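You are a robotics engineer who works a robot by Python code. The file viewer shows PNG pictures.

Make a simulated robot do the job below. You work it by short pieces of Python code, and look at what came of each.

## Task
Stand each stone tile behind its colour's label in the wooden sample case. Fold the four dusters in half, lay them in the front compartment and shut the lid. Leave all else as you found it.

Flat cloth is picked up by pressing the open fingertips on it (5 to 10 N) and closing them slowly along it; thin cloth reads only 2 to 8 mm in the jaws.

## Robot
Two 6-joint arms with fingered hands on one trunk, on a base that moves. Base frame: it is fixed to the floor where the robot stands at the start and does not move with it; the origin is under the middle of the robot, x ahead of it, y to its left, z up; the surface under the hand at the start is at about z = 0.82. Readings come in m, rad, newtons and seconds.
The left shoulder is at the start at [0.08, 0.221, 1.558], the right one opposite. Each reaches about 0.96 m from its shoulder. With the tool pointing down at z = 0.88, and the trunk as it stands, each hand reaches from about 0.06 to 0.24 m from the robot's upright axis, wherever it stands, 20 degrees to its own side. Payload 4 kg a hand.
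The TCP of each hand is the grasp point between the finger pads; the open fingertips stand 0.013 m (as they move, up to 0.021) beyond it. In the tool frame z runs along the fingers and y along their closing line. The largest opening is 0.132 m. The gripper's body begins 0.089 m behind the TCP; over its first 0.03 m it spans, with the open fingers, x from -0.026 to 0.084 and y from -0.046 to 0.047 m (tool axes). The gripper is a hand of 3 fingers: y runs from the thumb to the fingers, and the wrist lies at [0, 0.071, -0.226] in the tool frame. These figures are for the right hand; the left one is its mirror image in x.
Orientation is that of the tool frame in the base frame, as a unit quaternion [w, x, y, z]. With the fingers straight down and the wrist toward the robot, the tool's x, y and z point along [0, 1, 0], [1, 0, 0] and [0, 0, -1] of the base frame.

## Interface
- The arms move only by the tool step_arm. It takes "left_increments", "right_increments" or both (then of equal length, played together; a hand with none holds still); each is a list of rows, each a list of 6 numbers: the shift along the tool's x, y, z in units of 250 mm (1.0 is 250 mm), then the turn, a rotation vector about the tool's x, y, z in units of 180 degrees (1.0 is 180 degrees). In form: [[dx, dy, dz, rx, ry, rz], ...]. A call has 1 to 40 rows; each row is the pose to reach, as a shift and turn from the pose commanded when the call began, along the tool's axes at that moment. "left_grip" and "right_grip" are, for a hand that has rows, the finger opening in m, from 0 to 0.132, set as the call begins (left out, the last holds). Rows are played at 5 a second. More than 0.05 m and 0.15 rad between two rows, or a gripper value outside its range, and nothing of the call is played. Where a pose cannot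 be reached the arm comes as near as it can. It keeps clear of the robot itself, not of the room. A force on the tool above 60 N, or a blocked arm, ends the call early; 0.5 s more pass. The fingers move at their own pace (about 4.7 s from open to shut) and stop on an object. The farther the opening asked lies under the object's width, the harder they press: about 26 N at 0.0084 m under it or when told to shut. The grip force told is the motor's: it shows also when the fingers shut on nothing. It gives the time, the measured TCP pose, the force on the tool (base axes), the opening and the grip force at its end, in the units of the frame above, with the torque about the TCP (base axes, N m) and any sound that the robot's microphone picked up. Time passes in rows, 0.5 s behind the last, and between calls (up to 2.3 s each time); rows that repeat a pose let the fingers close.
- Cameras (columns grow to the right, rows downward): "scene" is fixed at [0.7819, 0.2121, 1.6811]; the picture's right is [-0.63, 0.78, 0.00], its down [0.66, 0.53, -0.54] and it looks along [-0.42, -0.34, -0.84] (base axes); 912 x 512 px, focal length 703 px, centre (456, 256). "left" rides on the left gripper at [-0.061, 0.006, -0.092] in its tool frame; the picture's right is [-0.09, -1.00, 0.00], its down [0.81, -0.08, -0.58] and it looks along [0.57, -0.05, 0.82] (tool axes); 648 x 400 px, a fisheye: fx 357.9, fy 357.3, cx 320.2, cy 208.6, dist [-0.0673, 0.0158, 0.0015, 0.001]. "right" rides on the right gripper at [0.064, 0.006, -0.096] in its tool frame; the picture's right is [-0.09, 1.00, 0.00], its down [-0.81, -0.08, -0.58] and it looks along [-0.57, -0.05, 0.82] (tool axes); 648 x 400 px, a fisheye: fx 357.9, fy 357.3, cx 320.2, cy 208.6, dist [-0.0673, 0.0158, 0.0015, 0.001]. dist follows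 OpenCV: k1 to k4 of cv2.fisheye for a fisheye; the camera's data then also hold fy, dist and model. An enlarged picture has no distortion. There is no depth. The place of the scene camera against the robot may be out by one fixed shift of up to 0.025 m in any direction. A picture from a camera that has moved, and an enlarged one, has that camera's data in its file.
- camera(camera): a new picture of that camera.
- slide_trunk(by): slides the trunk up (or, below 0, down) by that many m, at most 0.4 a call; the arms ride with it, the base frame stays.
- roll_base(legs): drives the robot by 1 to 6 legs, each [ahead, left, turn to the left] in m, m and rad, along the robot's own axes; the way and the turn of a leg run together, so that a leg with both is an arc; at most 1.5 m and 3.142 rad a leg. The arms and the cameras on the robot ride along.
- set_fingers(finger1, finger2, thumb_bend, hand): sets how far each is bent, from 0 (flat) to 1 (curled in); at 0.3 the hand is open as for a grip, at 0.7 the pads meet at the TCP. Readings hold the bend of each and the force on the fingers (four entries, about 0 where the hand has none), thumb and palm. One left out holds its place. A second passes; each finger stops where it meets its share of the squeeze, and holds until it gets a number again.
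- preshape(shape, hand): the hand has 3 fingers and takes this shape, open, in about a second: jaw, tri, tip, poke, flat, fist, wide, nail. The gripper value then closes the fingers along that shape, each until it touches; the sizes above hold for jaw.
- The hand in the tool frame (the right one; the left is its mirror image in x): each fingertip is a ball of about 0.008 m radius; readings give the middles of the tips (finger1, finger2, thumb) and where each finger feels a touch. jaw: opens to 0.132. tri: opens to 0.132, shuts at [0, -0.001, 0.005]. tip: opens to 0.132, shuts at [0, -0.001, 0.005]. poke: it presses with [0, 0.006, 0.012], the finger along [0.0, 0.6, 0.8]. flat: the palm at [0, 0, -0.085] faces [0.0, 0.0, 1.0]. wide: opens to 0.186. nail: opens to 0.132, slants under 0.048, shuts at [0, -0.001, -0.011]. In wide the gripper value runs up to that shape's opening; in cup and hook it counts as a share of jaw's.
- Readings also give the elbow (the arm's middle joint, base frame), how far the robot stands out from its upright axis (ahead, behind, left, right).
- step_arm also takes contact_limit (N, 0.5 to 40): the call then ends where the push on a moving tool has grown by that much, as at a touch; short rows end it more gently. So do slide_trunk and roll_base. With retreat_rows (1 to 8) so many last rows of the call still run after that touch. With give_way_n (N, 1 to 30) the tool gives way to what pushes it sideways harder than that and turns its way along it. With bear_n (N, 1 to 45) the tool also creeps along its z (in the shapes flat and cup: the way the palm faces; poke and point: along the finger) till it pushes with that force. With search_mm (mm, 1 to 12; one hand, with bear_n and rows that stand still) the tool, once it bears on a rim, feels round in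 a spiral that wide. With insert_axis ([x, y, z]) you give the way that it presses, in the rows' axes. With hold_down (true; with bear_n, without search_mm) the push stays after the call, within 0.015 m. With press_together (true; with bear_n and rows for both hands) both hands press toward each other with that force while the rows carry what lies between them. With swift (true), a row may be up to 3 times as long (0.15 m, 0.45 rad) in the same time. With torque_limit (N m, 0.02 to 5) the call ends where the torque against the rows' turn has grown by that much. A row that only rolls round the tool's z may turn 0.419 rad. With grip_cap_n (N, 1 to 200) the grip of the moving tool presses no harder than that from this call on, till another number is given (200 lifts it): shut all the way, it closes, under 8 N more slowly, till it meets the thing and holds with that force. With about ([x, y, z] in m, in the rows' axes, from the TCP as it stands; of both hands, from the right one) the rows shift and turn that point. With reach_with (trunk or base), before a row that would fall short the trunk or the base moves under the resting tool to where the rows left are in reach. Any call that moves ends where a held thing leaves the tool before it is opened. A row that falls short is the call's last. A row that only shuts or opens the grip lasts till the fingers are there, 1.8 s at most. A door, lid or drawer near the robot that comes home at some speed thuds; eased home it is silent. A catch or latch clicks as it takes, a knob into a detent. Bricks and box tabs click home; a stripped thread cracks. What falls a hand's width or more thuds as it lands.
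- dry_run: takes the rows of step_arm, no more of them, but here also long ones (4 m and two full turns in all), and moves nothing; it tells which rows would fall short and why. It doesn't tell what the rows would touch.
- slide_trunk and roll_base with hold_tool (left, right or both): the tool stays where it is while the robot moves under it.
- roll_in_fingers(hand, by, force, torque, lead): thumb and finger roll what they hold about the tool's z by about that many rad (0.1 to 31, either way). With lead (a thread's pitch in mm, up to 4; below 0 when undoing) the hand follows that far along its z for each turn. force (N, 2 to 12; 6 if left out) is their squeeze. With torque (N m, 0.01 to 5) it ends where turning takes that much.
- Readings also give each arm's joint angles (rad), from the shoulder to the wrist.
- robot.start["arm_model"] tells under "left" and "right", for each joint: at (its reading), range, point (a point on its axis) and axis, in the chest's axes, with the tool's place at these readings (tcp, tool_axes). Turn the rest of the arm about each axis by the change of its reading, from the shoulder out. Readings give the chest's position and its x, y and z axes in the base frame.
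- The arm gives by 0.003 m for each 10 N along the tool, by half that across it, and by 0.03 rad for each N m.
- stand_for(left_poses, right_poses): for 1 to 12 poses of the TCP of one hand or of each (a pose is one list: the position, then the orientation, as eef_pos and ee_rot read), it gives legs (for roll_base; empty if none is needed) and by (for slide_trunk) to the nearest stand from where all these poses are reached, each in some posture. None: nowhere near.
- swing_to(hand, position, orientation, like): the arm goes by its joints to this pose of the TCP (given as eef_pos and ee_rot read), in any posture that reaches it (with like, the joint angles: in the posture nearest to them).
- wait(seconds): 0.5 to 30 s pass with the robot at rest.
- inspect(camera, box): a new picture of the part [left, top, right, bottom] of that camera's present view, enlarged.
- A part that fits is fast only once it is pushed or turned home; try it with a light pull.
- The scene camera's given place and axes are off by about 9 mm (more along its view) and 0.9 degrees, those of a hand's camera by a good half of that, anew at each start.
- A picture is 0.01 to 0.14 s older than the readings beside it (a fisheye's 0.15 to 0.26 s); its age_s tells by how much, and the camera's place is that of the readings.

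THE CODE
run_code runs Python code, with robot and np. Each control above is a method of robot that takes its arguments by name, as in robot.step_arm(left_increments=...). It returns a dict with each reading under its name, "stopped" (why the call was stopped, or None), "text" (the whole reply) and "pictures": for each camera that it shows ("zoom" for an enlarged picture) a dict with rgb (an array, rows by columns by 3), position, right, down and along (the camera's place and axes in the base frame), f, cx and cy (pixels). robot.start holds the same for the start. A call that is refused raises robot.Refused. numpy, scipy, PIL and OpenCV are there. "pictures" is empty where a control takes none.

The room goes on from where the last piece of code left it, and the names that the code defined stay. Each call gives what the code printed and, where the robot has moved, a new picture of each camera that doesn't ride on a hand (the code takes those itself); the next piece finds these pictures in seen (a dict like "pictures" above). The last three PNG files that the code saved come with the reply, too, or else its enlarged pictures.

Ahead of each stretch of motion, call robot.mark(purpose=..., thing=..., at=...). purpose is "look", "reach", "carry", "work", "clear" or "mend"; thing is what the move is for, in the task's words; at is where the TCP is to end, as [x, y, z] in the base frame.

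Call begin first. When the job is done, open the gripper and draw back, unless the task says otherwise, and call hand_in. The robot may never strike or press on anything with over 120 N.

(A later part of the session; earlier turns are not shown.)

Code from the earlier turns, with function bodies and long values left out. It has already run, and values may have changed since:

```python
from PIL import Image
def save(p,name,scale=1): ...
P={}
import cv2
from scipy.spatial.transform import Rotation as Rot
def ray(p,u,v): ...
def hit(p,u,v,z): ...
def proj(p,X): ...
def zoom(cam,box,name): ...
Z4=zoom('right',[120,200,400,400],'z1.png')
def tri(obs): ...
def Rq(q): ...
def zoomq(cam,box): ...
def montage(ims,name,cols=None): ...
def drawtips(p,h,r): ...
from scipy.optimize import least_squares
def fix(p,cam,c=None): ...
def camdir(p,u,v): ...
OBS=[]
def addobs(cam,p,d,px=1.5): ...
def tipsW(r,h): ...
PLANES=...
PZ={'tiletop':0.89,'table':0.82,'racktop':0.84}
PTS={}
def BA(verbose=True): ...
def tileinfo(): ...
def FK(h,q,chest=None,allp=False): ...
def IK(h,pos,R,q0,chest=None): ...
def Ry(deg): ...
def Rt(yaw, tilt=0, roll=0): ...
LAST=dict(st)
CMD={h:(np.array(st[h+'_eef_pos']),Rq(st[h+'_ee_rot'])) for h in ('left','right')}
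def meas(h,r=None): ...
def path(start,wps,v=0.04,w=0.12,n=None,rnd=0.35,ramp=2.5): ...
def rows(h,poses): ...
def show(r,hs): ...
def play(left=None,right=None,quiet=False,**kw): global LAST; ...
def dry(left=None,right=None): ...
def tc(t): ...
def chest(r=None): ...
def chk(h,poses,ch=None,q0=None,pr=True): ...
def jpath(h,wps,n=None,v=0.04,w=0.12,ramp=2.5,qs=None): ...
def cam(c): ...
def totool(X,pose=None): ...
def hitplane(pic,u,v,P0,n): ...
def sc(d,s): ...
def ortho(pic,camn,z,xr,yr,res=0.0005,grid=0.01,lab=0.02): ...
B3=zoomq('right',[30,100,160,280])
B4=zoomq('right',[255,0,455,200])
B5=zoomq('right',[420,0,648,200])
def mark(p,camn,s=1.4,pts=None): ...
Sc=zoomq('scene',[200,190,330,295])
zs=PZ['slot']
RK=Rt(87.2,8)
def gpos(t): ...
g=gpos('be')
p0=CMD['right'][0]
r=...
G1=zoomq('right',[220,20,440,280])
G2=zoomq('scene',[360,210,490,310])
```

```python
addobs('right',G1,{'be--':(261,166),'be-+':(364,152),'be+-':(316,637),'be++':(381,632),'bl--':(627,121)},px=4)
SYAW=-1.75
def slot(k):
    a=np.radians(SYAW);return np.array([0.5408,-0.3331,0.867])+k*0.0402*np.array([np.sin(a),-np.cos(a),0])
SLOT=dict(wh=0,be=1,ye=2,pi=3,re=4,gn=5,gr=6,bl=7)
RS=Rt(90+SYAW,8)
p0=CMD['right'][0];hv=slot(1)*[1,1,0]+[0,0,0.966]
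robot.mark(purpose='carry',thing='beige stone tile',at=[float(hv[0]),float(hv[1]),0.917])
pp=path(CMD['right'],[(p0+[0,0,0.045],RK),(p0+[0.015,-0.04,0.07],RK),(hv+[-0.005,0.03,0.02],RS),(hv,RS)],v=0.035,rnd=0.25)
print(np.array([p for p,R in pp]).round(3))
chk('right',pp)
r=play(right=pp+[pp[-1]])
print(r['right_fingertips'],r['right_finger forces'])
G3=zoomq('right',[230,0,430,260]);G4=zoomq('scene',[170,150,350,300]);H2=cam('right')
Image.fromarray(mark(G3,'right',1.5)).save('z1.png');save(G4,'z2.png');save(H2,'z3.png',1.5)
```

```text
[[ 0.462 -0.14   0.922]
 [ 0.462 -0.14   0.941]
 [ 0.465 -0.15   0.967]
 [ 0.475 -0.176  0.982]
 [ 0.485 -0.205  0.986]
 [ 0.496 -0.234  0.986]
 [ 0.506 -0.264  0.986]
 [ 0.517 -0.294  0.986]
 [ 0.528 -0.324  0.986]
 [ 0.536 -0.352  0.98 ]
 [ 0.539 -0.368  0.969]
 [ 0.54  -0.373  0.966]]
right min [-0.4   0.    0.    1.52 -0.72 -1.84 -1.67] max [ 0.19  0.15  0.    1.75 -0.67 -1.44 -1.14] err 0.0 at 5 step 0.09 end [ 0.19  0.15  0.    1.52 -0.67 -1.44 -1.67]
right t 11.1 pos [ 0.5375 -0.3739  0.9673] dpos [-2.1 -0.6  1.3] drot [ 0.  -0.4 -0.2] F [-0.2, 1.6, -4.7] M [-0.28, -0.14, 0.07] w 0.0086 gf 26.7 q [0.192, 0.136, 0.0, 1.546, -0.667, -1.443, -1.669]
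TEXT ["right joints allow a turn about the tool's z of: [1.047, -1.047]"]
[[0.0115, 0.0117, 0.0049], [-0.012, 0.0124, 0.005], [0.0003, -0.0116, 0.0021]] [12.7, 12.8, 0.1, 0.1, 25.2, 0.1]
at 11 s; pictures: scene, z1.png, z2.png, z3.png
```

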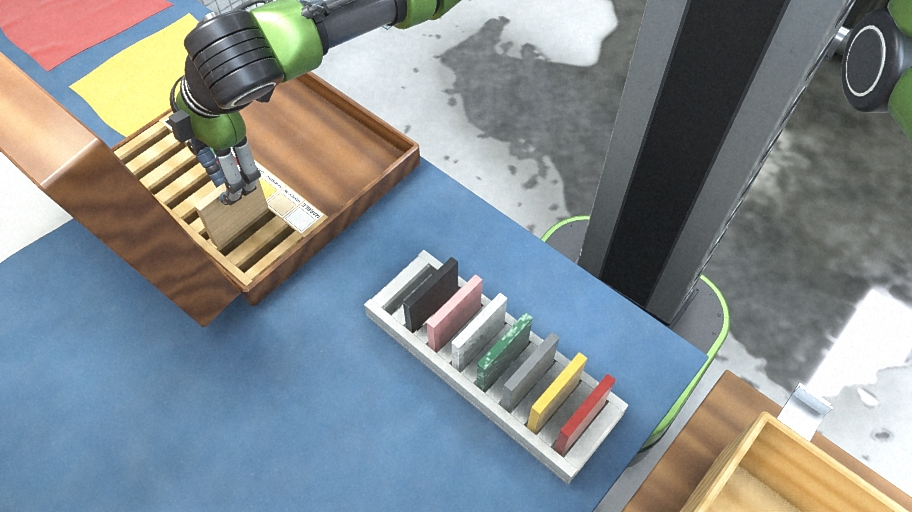

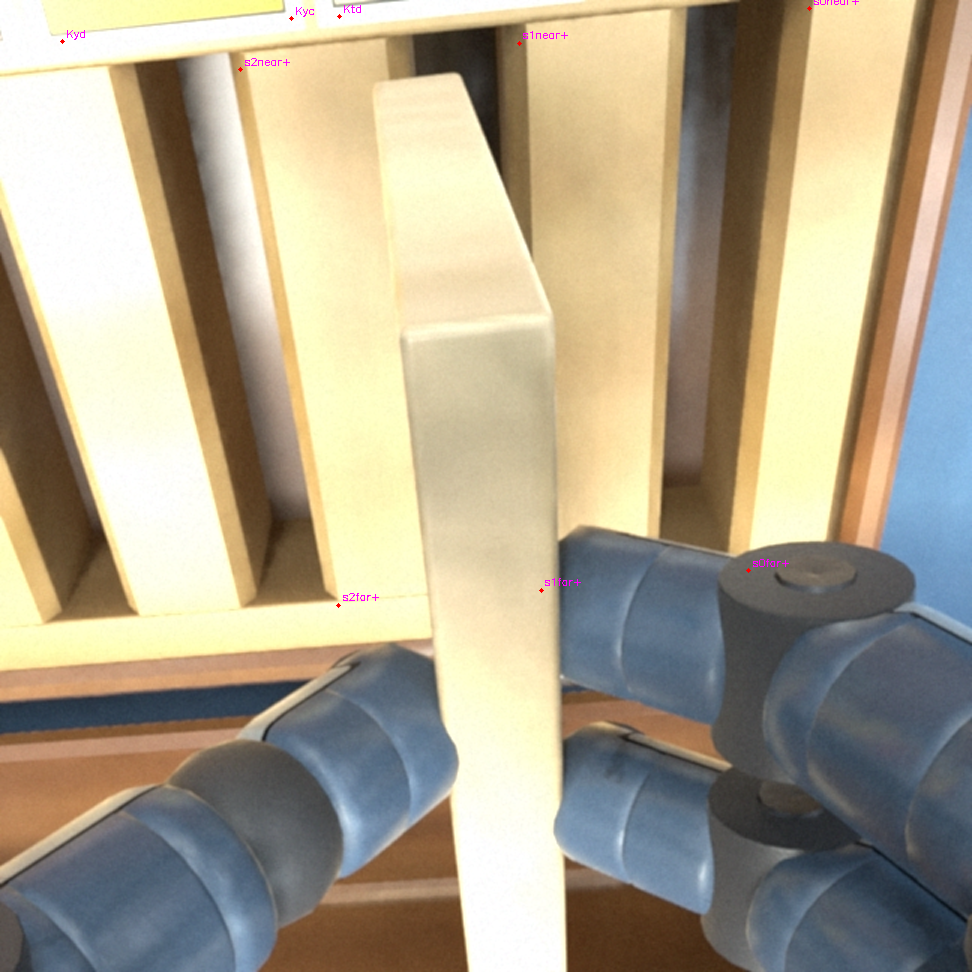

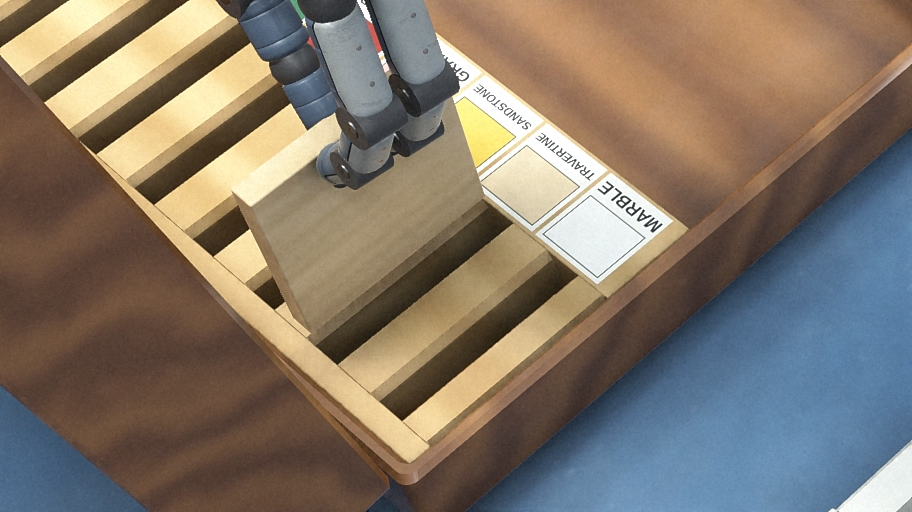

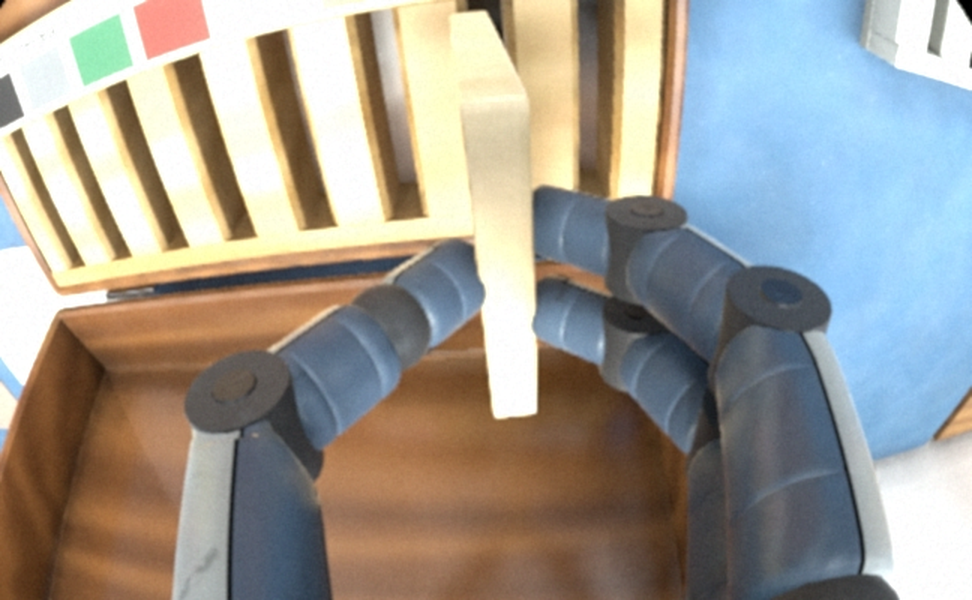

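```python
OBS[:]=[o for o in OBS if not (o[2].endswith('near+') and o[1] is B3)]
addobs('right',G3,sc({'s2near+':(228,53),'s1near+':(526,22),'s2far+':(337,600),'Kyc':(285,10),'Kyd':(52,37),'s2far-':(246,607),'s1near-':(386,38),'s3far+':(137,614),'s3near+':(-5,76)},1.5))
OBS[:]=[o for o in OBS if o[2]!='s3near+']
addobs('right',H2,sc({'Krc':(208,39),'Krd':(143,58),'Kgc':(131,63),'Kgd':(78,84),'Kga':(68,38),'Kgb':(120,15),'Kbc':(23,115)},1.5),px=1)
addobs('scene',Sc,sc({'s0far+':(535,610),'s1far+':(391,490),'s2far+':(256,371),'s3far+':(128,258),'s2far-':(197,318),'s1near-':(705,131),'s0near+':(908,298),'s1near+':(768,184),'s2near+':(632,76),
  'Kwa':(937,126),'Kwb':(1053,217),'Kwc':(950,301),'Kwd':(834,208),'Ktc':(811,189),'Ktd':(698,100)},1.5))
PLANES['slot']=[n for n in {o[2] for o in OBS} if n[0]=='s']
BA()
for n in sorted(PLANES['slot']): print(n,PTS[n].round(4))
def fitbox(obs,x0,dims=None):
    def corner(x,s,d): return x[:3]+Rot.from_rotvec(x[3:6]).as_matrix()@(np.array([s[0]*d[0]/2,s[1]*d[1]/2,s[2]*d[2]]))
    def f(x):
        d=x[6:] if dims is None else dims;r=[]
        for pic,camn,s,u,v in obs:
            o,dd=ray(fix(pic,camn),u,v);r.append(np.cross(corner(x,s,d)-o,dd)/(0.0004 if camn=='right' else 0.001))
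        return np.concatenate(r)
    s=least_squares(f,x0,x_scale=0.01);return s.x,np.abs(s.fun).max()
ob=[(G3,'right',(-1,-1,0),375/1.5,82/1.5),(G3,'right',(-1,1,0),459/1.5,73/1.5),(G3,'right',(-1,-1,1),402/1.5,337/1.5),(G3,'right',(-1,1,1),552/1.5,314/1.5),
    (H2,'right',(1,-1,1),493/1.5,417/1.5),(H2,'right',(1,1,1),537/1.5,414/1.5),(G4,'scene',(1,-1,1),232,190),(G4,'scene',(1,1,1),250,207),(G4,'scene',(1,1,0),311,336),(G4,'scene',(-1,1,0),485,200)]
x,e=fitbox(ob,np.r_[0.54,-0.375,0.88,0,0,0,.09,.011,.09]);print('bottom centre',x[:3].round(4),'rot',np.degrees(x[3:6]).round(2),'dims',x[6:].round(4),e)
zs=PZ['slot']
Image.fromarray(np.hstack([ortho(p,c,zs,(0.47,0.61),(-0.42,-0.32),res=0.0002) for p,c in ((Sc,'scene'),(G3,'right'),(B3,'right'))])).save('z2.png')
```

```text
scene [-11.8   7.2   8.1] [0.33 0.02 0.19]
left [  0.2   6.4 -17.9] [ 0.3   0.48 -0.18]
right [-5.   4.1 -0.9] [ 0.03 -0.14 -0.39]
{'tiletop': np.float64(0.9191), 'table': np.float64(0.8227), 'racktop': np.float64(0.8554), 'label': np.float64(0.8683), 'slot': np.float64(0.8675)} rms mm 0.41 sil 0.43
worst [('scene', 'Kgd', np.float64(1.8)), ('right', 'Krd', np.float64(1.7)), ('right', 's1near+', np.float64(1.6)), ('scene', 'rf2', np.float64(1.2)), ('scene', 'Kgb', np.float64(1.2)), ('right', 'be--', np.float64(1.1))]
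s0far+ [ 0.586  -0.3247  0.8675]
s0near+ [ 0.495  -0.3216  0.8674]
s1far+ [ 0.5851 -0.3653  0.8677]
s1near+ [ 0.4931 -0.3616  0.8676]
s1near- [ 0.4919 -0.3809  0.8676]
s2far+ [ 0.5832 -0.4055  0.8676]
s2far- [ 0.5823 -0.4236  0.8675]
s2near+ [ 0.4913 -0.4032  0.8672]
s3far+ [ 0.5812 -0.4454  0.8673]
bottom centre [ 0.5402 -0.3788  0.8793] rot [-3.35 -0.14 -2.45] dims [0.0899 0.0117 0.0904] 0.7350477782603129
at 11 s; pictures: z2.png
```

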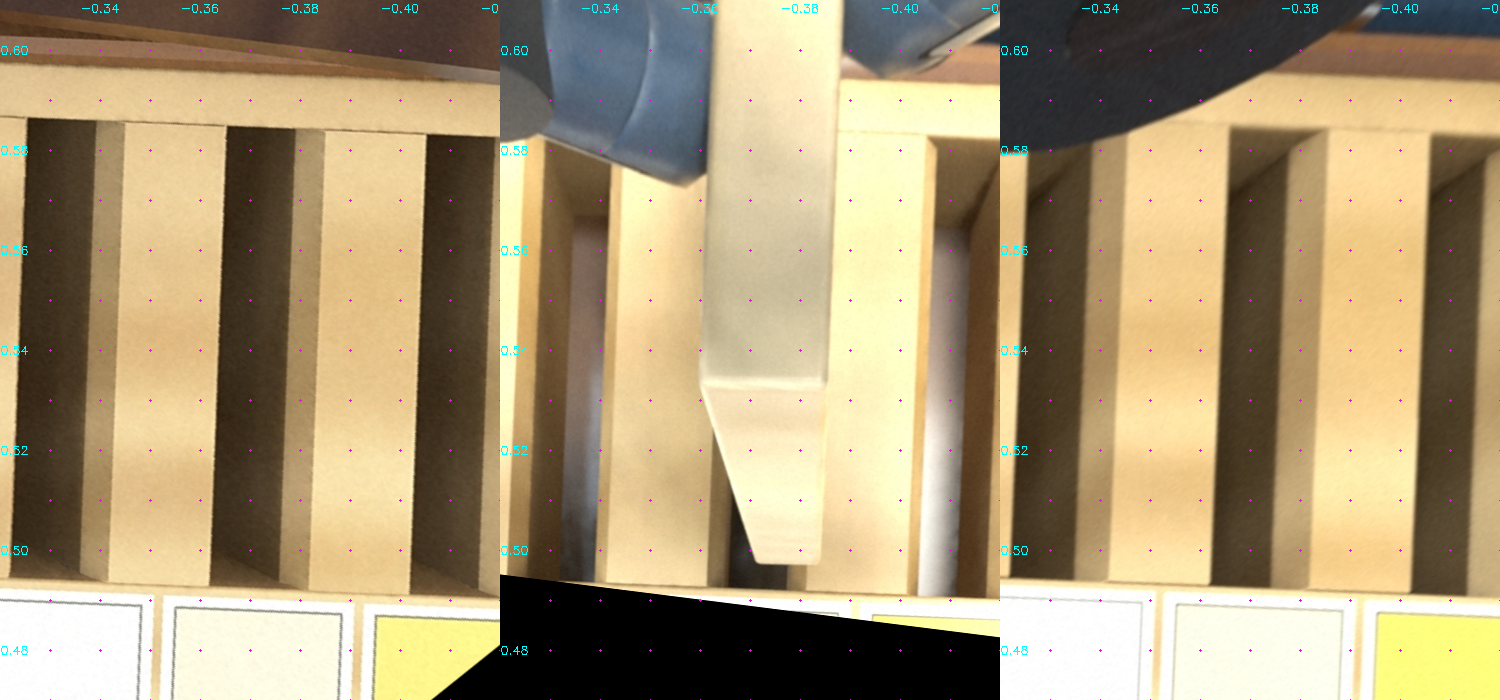

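```python
SYAW=-2.1
def slot(k):
    a=np.radians(SYAW);return np.array([0.5386,-0.3728,0.8675])+(k-1)*0.0402*np.array([np.sin(a),-np.cos(a),0])
Rz=lambda d:Rot.from_euler('z',d,degrees=True).as_matrix()
def handfor(x,bottom,Rdes,cmd):
    """commanded hand pose that puts the fitted tile (x) at bottom/Rdes"""
    D=Rdes@Rot.from_rotvec(x[3:6]).as_matrix().T
    return (bottom+D@(cmd[0]-x[:3]),D@cmd[1])
c0=CMD['right'];s=slot(1)
w1=handfor(x,np.r_[s[:2],0.873],Rz(SYAW),c0);w2=handfor(x,np.r_[s[:2],0.829],Rz(SYAW),c0)
print(c0[0],w1[0],w2[0])
pp=path(c0,[w1],n=3,ramp=1)+path(w1,[w2],n=11,ramp=1.5)
r=play(right=pp,contact_limit=6)
print(r['right_fingertips'],r['right_finger forces'])
G3=zoomq('right',[230,0,430,260]);G4=zoomq('scene',[170,150,350,300])
montage([G3,G4],'z1.png')
```

```text
[ 0.53957235 -0.37328125  0.966     ] [ 0.53810138 -0.37237905  0.95991763] [ 0.53810138 -0.37237905  0.91591763]
right t 14.2 pos [ 0.5361 -0.3724  0.9193] dpos [-2.  -0.   3.4] drot [-0.2 -0.4 -0.1] F [-1.3, -0.4, -0.5] M [-0.01, -0.15, 0.02] w 0.0084 gf 26.1 q [0.216, 0.147, 0.0, 1.401, -0.621, -1.328, -1.621]
TEXT ["right joints allow a turn about the tool's z of: [1.745, -1.047]"]
[[0.0115, 0.0117, 0.0049], [-0.012, 0.0124, 0.005], [0.0003, -0.0116, 0.0021]] [12.7, 12.5, 0.1, 0.0, 25.7, 0.0]
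at 14 s; pictures: scene, z1.png
```

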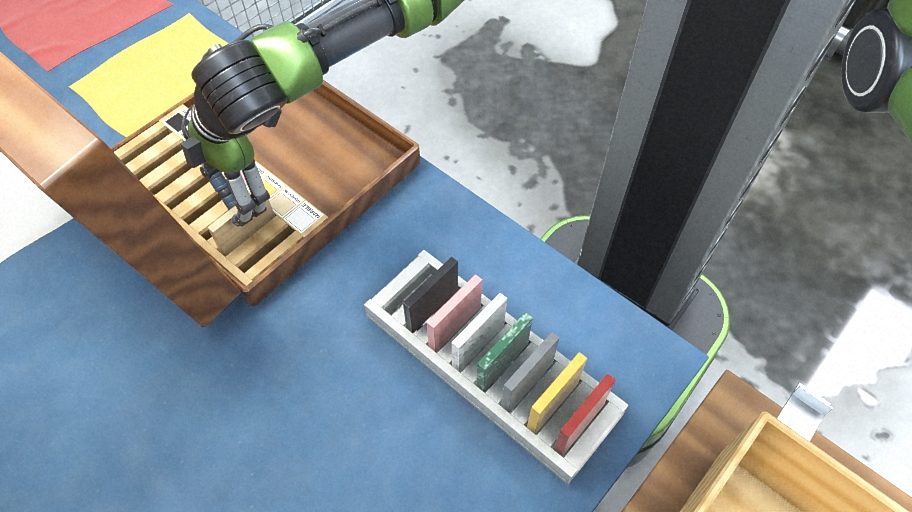

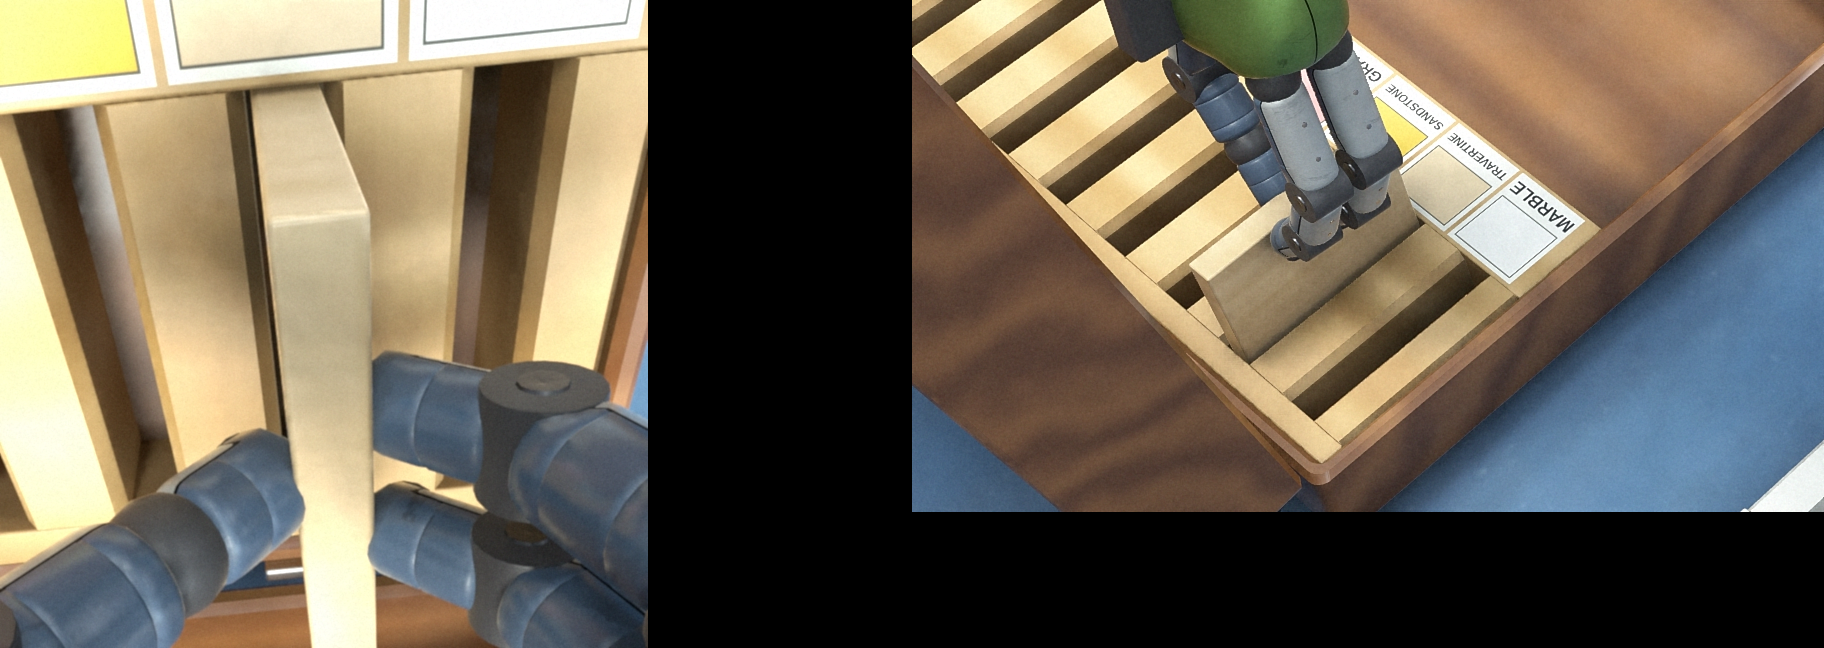

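```python
OFF=np.array([-0.0018,-0.0004,0.0012])
NAME=dict(be='beige',bl='black',pi='pink',wh='white',gn='green',gr='grey',ye='yellow',re='red')
RK=Rt(87.2,8,6)
def gpos(t):
    c=tc(t);return np.array([c[0]-0.0005,c[1]-0.0005,0.915])
def release():
    p,R=CMD['right']
    robot.mark(purpose='clear',thing='stone tile in its slot',at=[float(v) for v in p+[0,0,0.04]])
    return play(right=[(p+[0,0,0.001],R)],right_grip=0.018,quiet=True)
def reach(t):
    g=gpos(t)-OFF;p,R=CMD['right']
    robot.mark(purpose='reach',thing=NAME[t]+' stone tile',at=[float(v) for v in gpos(t)])
    g1=g+[0,-0.001,0]
    pp=path(CMD['right'],[(p+[0,0,0.036],R),(p+[-0.008,0.03,0.048],R),(g1+[0.005,-0.025,0.045],RK),(g1+[0,0,0.03],RK)],v=0.04,rnd=0.2,ramp=2)
    pp+=path(pp[-1],[(g1,RK)],n=3,ramp=1.2)
    Q,E=chk('right',pp,pr=False)
    assert E.max()<0.003,(E.round(4),Q.round(2))
    r=play(right=pp);print('finger forces',r['right_finger forces'],'err',((meas('right')[0]-gpos(t))*1000).round(1))
    return r
def grip(t):
    p,R=CMD['right'];d=gpos(t)-meas('right')[0];d[2]+=0.0008
    r=play(right=[(p+d,R)]*3,right_grip=0.0);print(r['right_fingertips'],r['right_finger forces'],'err',((meas('right')[0]-gpos(t))*1000).round(1))
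    return r
r=release();print(r['right_grip_width'],r['right_finger forces'])
assert r['right_grip_width']>0.015
r=reach('bl')
G1=zoomq('right',[220,20,440,280]);G2=zoomq('scene',[170,150,350,300])
montage([mark(G1,'right',1),G2],'z1.png')
```

```text
0.014 [0.0, 0.1, 0.0, 0.0, 0.1, 0.0]
Traceback (most recent call last):
  File "code25", line 26, in <module>
    assert r['right_grip_width']>0.015
           ^^^^^^^^^^^^^^^^^^^^^^^^^^^
AssertionError
at 15 s; pictures: scene
```

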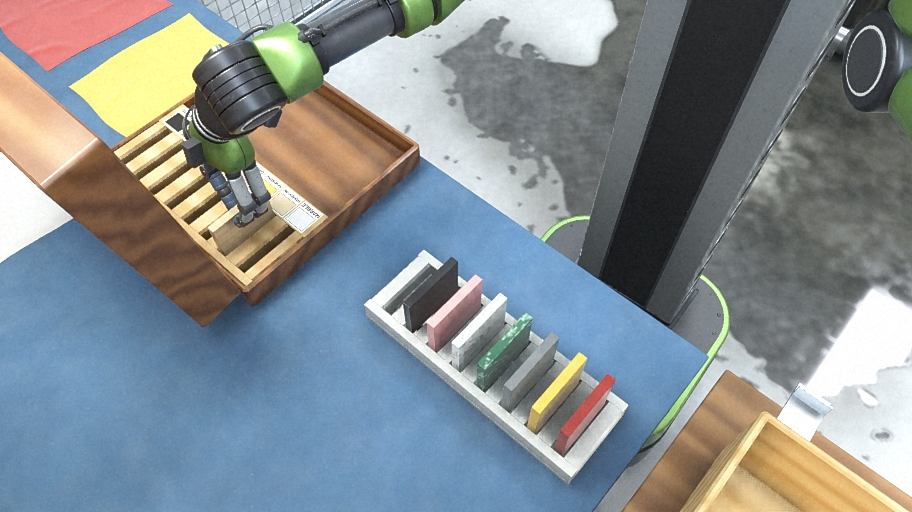

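```python
def reach(t,gw=0.0195):
    g=gpos(t)-OFF;p,R=CMD['right']
    robot.mark(purpose='reach',thing=NAME[t]+' stone tile',at=[float(v) for v in gpos(t)])
    g1=g+[0,-0.001,0]
    pp=path(CMD['right'],[(p+[0,0,0.036],R),(p+[-0.008,0.03,0.048],R),(g1+[0.005,-0.025,0.045],RK),(g1+[0,0,0.03],RK)],v=0.04,rnd=0.2,ramp=2)
    pp+=path(pp[-1],[(g1,RK)],n=3,ramp=1.2)
    Q,E=chk('right',pp,pr=False)
    assert E.max()<0.003,(E.round(4),Q.round(2))
    r=play(right=pp,right_grip=gw);print('finger forces',r['right_finger forces'],'err',((meas('right')[0]-gpos(t))*1000).round(1))
    return r
r=reach('bl')
G1=zoomq('right',[220,20,440,280]);G2=zoomq('scene',[170,150,350,300])
montage([mark(G1,'right',1),G2],'z1.png')
```

```text
right t 19.0 pos [ 0.4621 -0.1023  0.9147] dpos [-2.  -0.4  0.9] drot [-0.3 -0.2  0.1] F [-0.4, 0.7, 0.6] M [-0.12, -0.04, -0.01] w 0.02 gf 0.0 q [-0.44, 0.023, 0.0, 1.545, -0.583, -1.735, -1.075]
TEXT ["right joints allow a turn about the tool's z of: [0.698, -1.745]"]
finger forces [0.0, 0.0, 0.0, 0.1, 0.0, 0.0] err [-0.2 -1.  -0.3]
at 19 s; pictures: scene, z1.png
```

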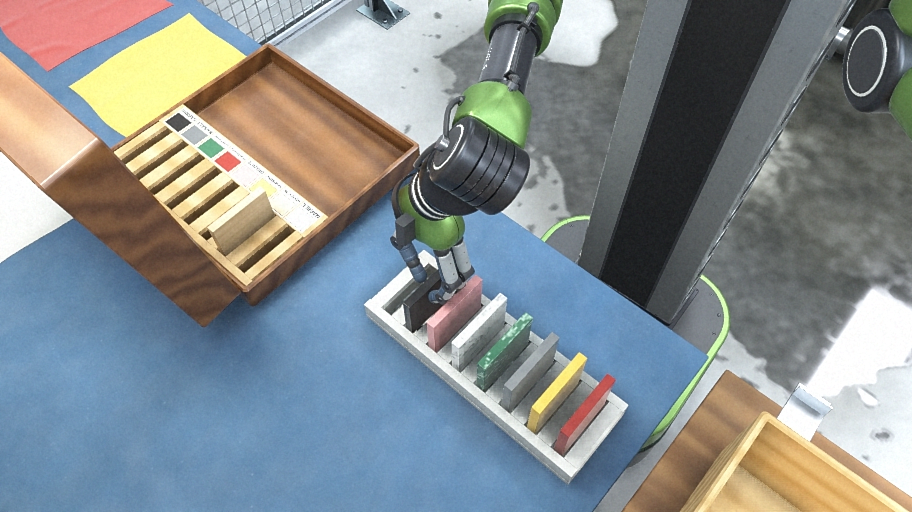

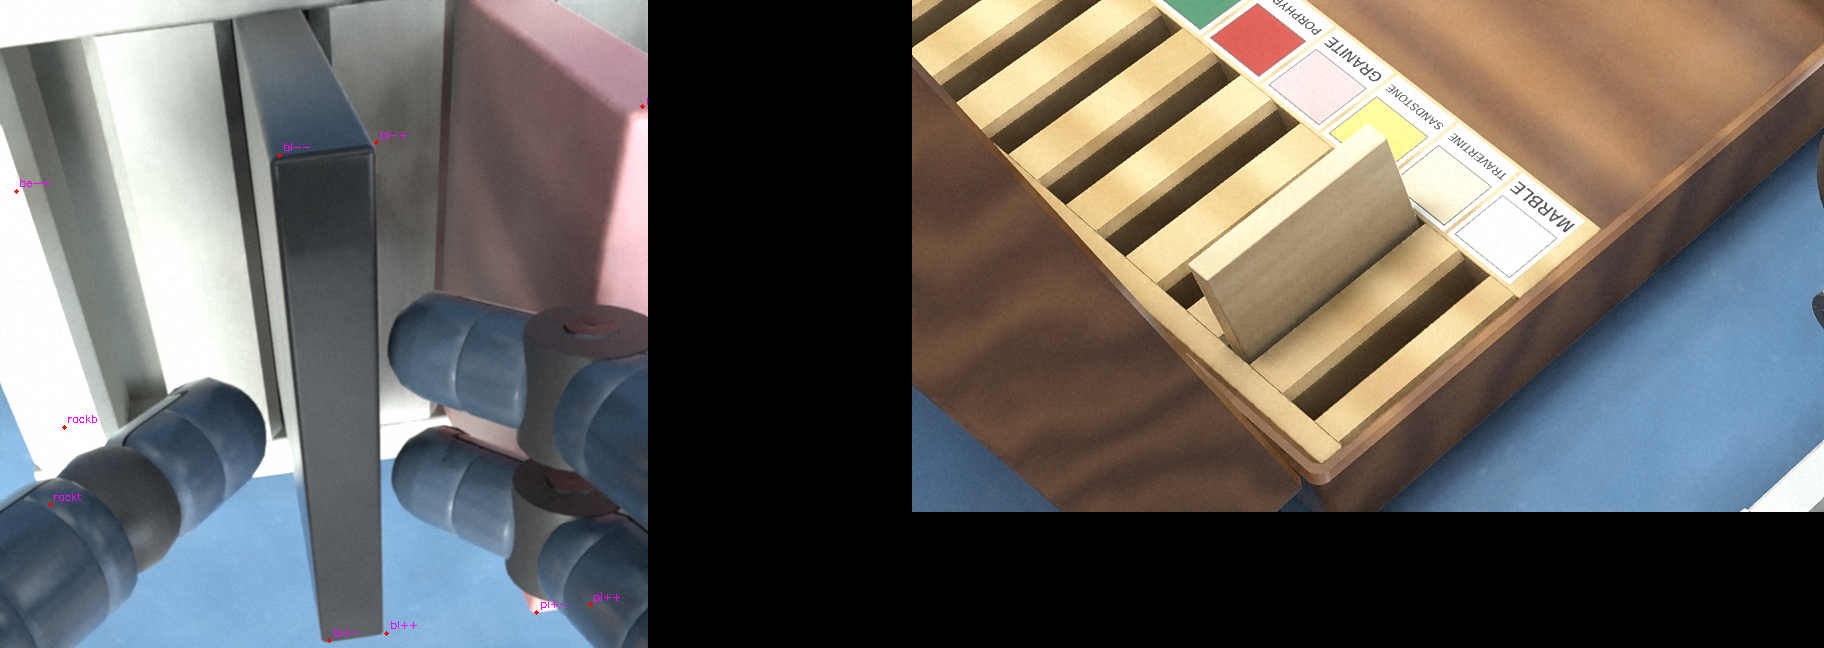

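```python
TD=np.array([0.09,0.0117,0.09])
def carry(t,zc=1.025,hover=0.876,corr=np.zeros(3)):
    global XT
    pm,Rm=meas('right');c=tc(t);p,R=CMD['right']
    x=np.r_[c[0],c[1],0.829,0,0,np.radians(-2.8)];s=slot(SLOT[t])
    hv=handfor(x,np.r_[s[:2],hover]+corr,Rz(SYAW),CMD['right'])
    robot.mark(purpose='carry',thing=NAME[t]+' stone tile',at=[float(hv[0][0]),float(hv[0][1]),0.917])
    ya=-0.27;fa=(ya-p[1])/(hv[0][1]-p[1])
    w=[(p+[0,0,0.04],R),(p+[0.006,-0.03,0.052],R),(np.array([p[0]+(hv[0][0]-p[0])*max(fa,0.6),ya,zc]),hv[1])]
    if zc>1.0: w+=[(np.r_[hv[0][:2],zc]+[0,0.012,0],hv[1]),(np.r_[hv[0][:2],zc-0.02],hv[1]),hv]
    else: w+=[(hv[0]+[0,0.008,0.015],hv[1]),hv]
    pp=path(CMD['right'],w,v=0.04,rnd=0.2,ramp=2.5)
    Q,E=chk('right',pp,pr=False)
    assert E.max()<0.003,(E.round(4),Q.round(2))
    r=play(right=pp+[pp[-1]])
    pm2,Rm2=meas('right');D=Rm2@Rm.T
    XT=np.r_[pm2+D@(x[:3]-pm),Rot.from_matrix(D@Rz(-2.8)).as_rotvec()]
    print('predicted tile',XT[:3].round(4),np.degrees(XT[3:]).round(2),'slot',s.round(4))
    return r
def boxpts(x):
    R=Rot.from_rotvec(x[3:6]).as_matrix()
    return {(a,b,c):x[:3]+R@np.array([a*TD[0]/2,b*TD[1]/2,c*TD[2]]) for a in (-1,1) for b in (-1,1) for c in (0,1)}
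def overlay(pic,camn,x,k,s=1.5):
    im=cv2.resize(pic['rgb'],None,fx=s,fy=s,interpolation=cv2.INTER_CUBIC);q=fix(pic,camn)
    for n,X in boxpts(x).items():
        u,v=proj(q,X)[0]*s;cv2.circle(im,(int(round(u)),int(round(v))),2,(255,0,0),-1)
    for kk in (k-1,k,k+1):
        if 0<=kk<8:
            for a in (-1,1):
                for b in (-1,1):
                    u,v=proj(q,slot(kk)+Rz(SYAW)@[a*0.046,b*0.01,0])[0]*s;cv2.circle(im,(int(round(u)),int(round(v))),2,(0,0,255),-1)
    return im
def look(t):
    global GA,GB,GS
    GA=zoomq('right',[265,0,395,110]);GB=zoomq('right',[220,70,450,300])
    uv=proj(fix(P['scene'],'scene'),slot(SLOT[t])+[0,0,0.04])[0];GS=zoomq('scene',[uv[0]-80,uv[1]-55,uv[0]+80,uv[1]+55])
    k=SLOT[t];Image.fromarray(overlay(GA,'right',XT,k)).save('z1.png');Image.fromarray(overlay(GB,'right',XT,k)).save('z2.png');Image.fromarray(overlay(GS,'scene',XT,k,1)).save('z3.png')
r=grip('bl');assert 0.007<r['right_grip_width']<0.0105 and r['right_grip_force']>20
r=carry('bl');look('bl')
```

```text
right t 21.0 pos [ 0.462  -0.1009  0.9157] dpos [-2.4  0.   0.8] drot [-0.2 -0.2  0.2] F [-0.7, -0.1, 0.3] M [0.0, -0.11, 0.01] w 0.0084 gf 25.6 q [-0.443, 0.024, 0.0, 1.546, -0.583, -1.74, -1.073]
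TEXT ["right joints allow a turn about the tool's z of: [0.524, -1.745]"]
[[0.0123, 0.0113, 0.0052], [-0.0122, 0.0116, 0.0047], [0.0002, -0.0108, 0.0027]] [12.4, 12.6, 0.0, 0.0, 25.1, 0.0] err [-0.3  0.4  0.7]
right t 26.2 pos [ 0.5287 -0.614   0.963 ] dpos [-2.6 -0.1  1.1] drot [-0.  -0.1 -0. ] F [-1.3, -0.4, -2.4] M [0.06, -0.21, 0.03] w 0.0084 gf 25.9 q [0.693, 0.461, 0.0, 1.091, -0.429, -1.117, -2.065]
TEXT ["right joints allow a turn about the tool's z of: [1.222, -0.698]"]
predicted tile [ 0.5294 -0.6136  0.8763] [ 0.2   0.09 -2.32] slot [ 0.5298 -0.6138  0.8675]
at 26 s; pictures: scene, z1.png, z2.png, z3.png
```

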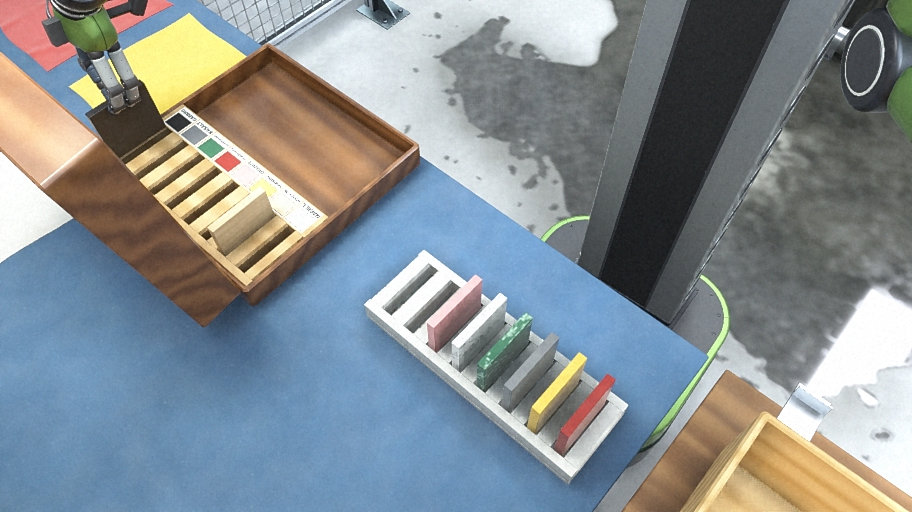

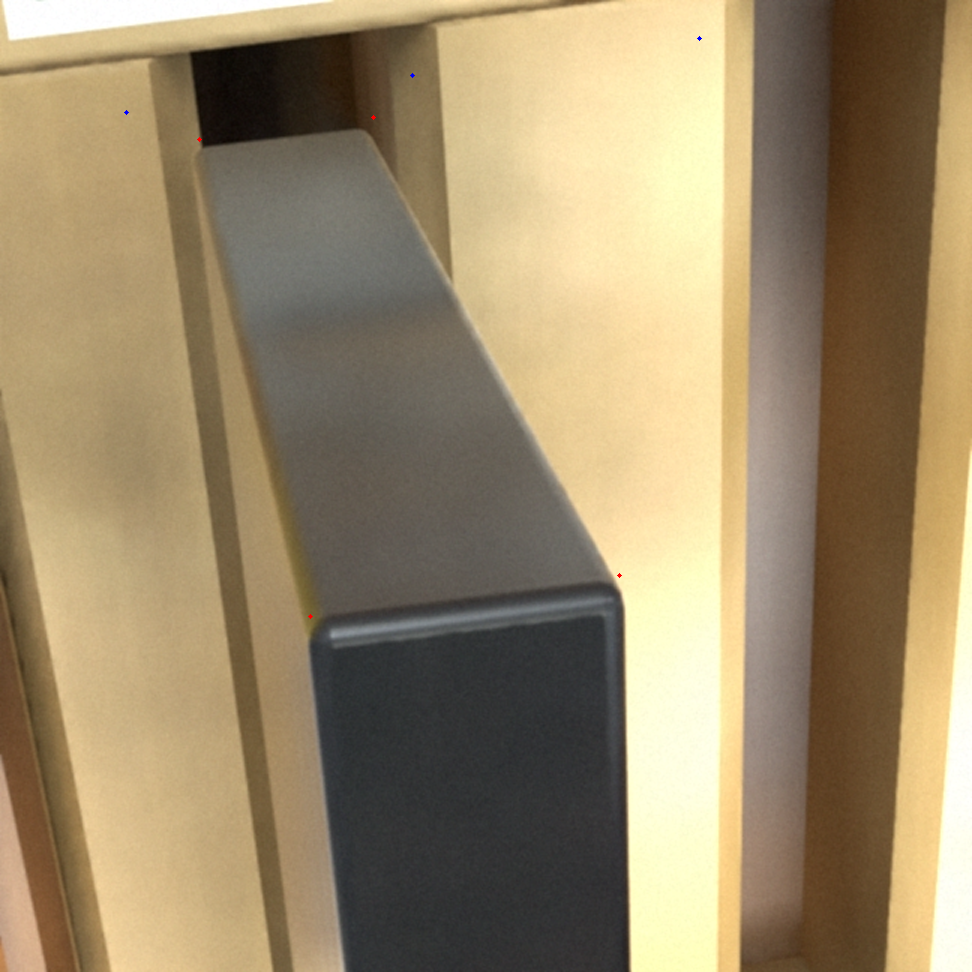

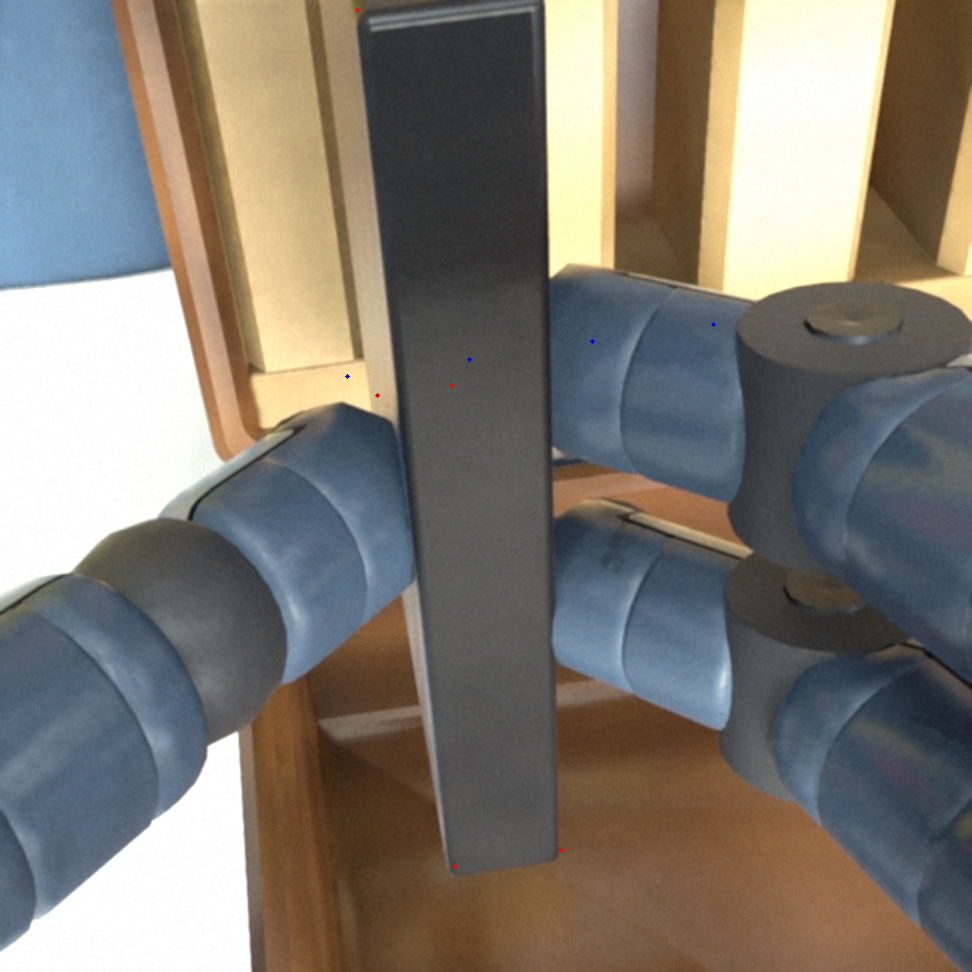

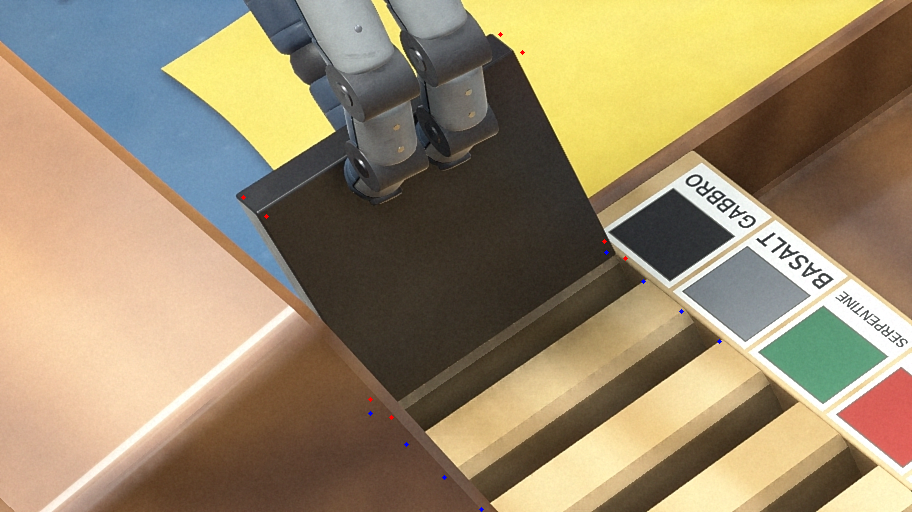

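```python
def rel(sn1,sn2,tb1,tb2,far=None,s=1.5):
    A=fix(GA,'right');Rc=Rz(SYAW)
    a=hit(A,sn1[0]/s,sn1[1]/s,0.8675);b=hit(A,sn2[0]/s,sn2[1]/s,0.8675);zt=XT[2]
    c=hit(A,tb1[0]/s,tb1[1]/s,zt);d=hit(A,tb2[0]/s,tb2[1]/s,zt)
    print('slot near',((a+b)/2).round(4),'width',np.linalg.norm(a-b).round(4),'tile near',((c+d)/2).round(4),'width',np.linalg.norm(c-d).round(4))
    if far: 
        f=hit(fix(GB,'right'),far[0]/s,far[1]/s,0.8675);print('slot far',f.round(4),'len',(Rc.T@(f-a)).round(4))
    e=(a+b)/2+Rc@[0.0011,0,0]-(c+d)/2;e[2]=0;print('shift mm',(e*1000).round(1));return e
e=rel((150,58),(438,27),(197,152),(371,128),(359,359))
print(LAST['chest position'],LAST['chest axes'],LAST['robot x, y, heading'])
```

```text
slot near [ 0.4811 -0.61    0.8675] width 0.0199 tile near [ 0.4851 -0.612   0.8763] width 0.0118
slot far [ 0.5726 -0.6231  0.8675] len [0.0921 0.0002 0.    ]
shift mm [-2.9  2.   0. ]
[0.0033, -0.0014, 1.5582] [[1.0, 0.0, -0.0021], [0.0, 1.0, 0.0009], [0.0021, -0.0009, 1.0]] [-0.0007, 0.0005, -0.002]
at 26 s; pictures: none, as the robot has not moved
```

```python
def insert(e,zb=0.8295):
    p,R=CMD['right'];F0=LAST['right_force'][2]
    w1=(p+e+[0,0,0.8725-XT[2]],R);w2=(p+e+[0,0,zb-XT[2]],R)
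    pp=path(CMD['right'],[w1],n=2,ramp=1)+path(w1,[w2],n=10,ramp=1.5)
    z0=meas('right')[0][2]
    r=play(right=pp,contact_limit=7)
    print('tile foot z',round(XT[2]-z0+meas('right')[0][2],4),'dFz',round(r['right_force'][2]-F0,1))
    return r
r=insert(e)
G3=zoomq('right',[230,0,430,260]);G4=zoomq('scene',[70,60,250,200])
montage([G3,G4],'z1.png')
```

```text
right t 28.9 pos [ 0.5261 -0.612   0.9178] dpos [-2.3 -0.1  2.7] drot [-0.  -0.1 -0. ] F [1.4, 1.0, -0.5] M [-0.2, 0.23, -0.03] w 0.0084 gf 25.9 q [0.693, 0.483, 0.0, 0.92, -0.468, -0.984, -1.991]
TEXT ["right joints allow a turn about the tool's z of: [0.698, -0.698]"]
tile foot z 0.8311 dFz 1.9
at 29 s; pictures: scene, z1.png
```

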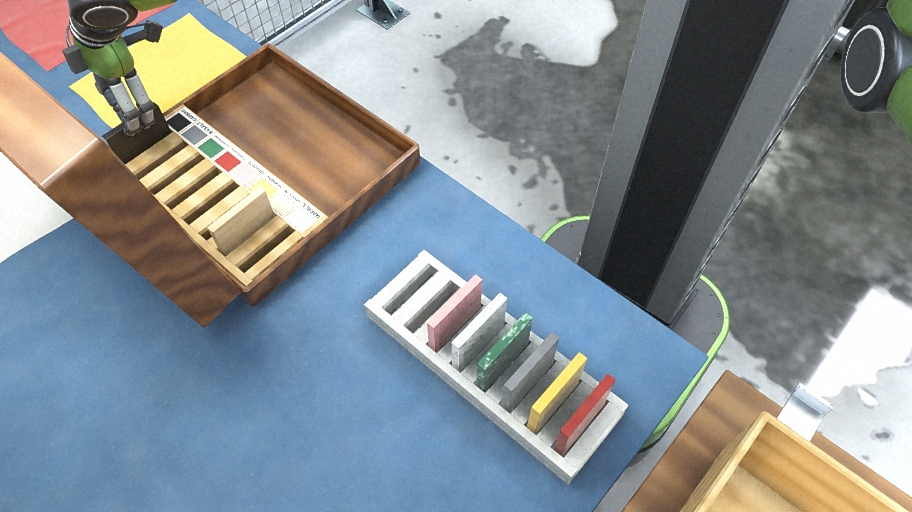

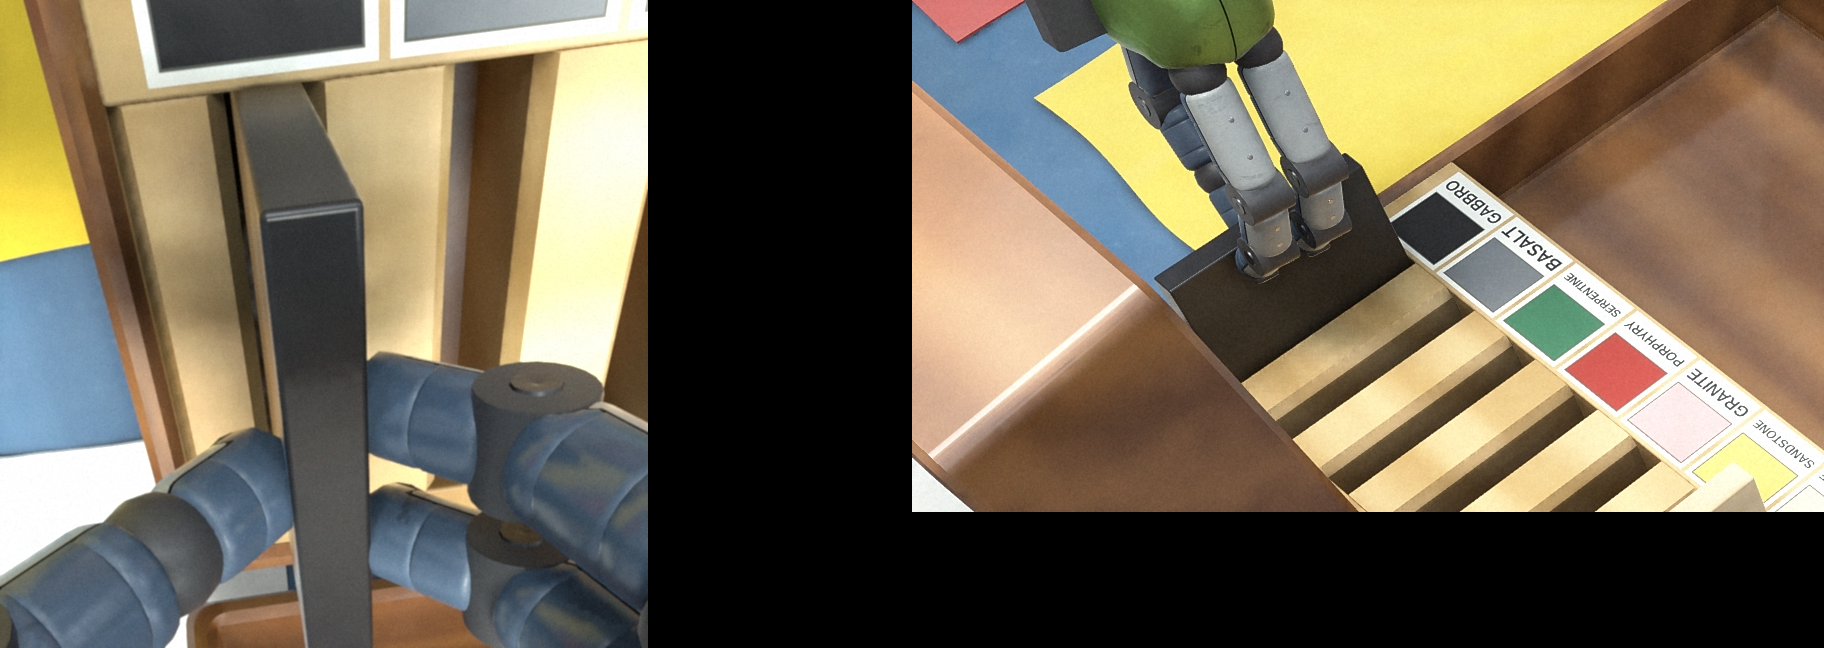

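```python
def release():
    p,R=CMD['right']
    robot.mark(purpose='clear',thing='stone tile in its slot',at=[float(v) for v in p+[0,0,0.04]])
    r=play(right=[(p+[0,0,0.0008],R)],right_grip=0.0195,quiet=True);print('released',r['right_grip_width'],r['right_finger forces'])
    assert r['right_grip_width']>0.0125 and max(r['right_finger forces'])<3
    return r
def corr(t): return (SLOT[t]-1)/6*np.array([-0.0029,0.002,0])
def cycle(t,**kw):
    release()
    r=reach(t);assert max(r['right_finger forces'])<4 and not r['stopped']
    r=grip(t);assert 0.007<r['right_grip_width']<0.0105 and r['right_grip_force']>20
    r=carry(t,corr=corr(t),**kw);look(t)
cycle('pi')
```

```text
released 0.0192 [0.1, 0.0, 0.0, 0.0, 0.0, 0.1]
right t 35.6 pos [ 0.4638 -0.0621  0.915 ] dpos [-2.5  0.   1.2] drot [-0.1  0.2  0.1] F [0.8, 1.1, -0.4] M [-0.18, 0.14, -0.03] w 0.0197 gf 0.1 q [-0.524, 0.08, 0.0, 1.48, -0.562, -1.777, -1.002]
TEXT ["right joints allow a turn about the tool's z of: [0.524, -1.92]"]
finger forces [0.0, 0.0, 0.0, 0.0, 0.0, 0.0] err [-0.7 -0.6  0. ]
right t 37.2 pos [ 0.4643 -0.0617  0.9148] dpos [-2.6 -0.2  0.2] drot [-0.1  0.2  0.1] F [0.8, 1.0, -0.8] M [-0.13, 0.15, -0.03] w 0.01 gf 25.8 q [-0.525, 0.082, 0.0, 1.478, -0.562, -1.777, -1.002]
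TEXT ["right joints allow a turn about the tool's z of: [0.524, -1.92]"]
[[0.0121, 0.0118, 0.0048], [-0.0119, 0.012, 0.005], [-0.0004, -0.0113, 0.003]] [12.1, 12.1, 0.0, 0.0, 24.0, 0.0] err [-0.2 -0.2 -0.2]
right t 41.6 pos [ 0.534  -0.4534  0.9633] dpos [-2.6 -0.4  1.7] drot [-0.  -0.1  0.1] F [1.1, 0.3, -2.3] M [-0.05, 0.19, -0.02] w 0.01 gf 25.9 q [0.414, 0.216, 0.0, 1.449, -0.513, -1.344, -1.857]
TEXT ["right joints allow a turn about the tool's z of: [1.222, -0.873]"]
predicted tile [ 0.535  -0.4526  0.8775] [ 0.07 -0.27 -2.12] slot [ 0.5357 -0.4531  0.8675]
at 42 s; pictures: scene, z1.png, z2.png, z3.png
```

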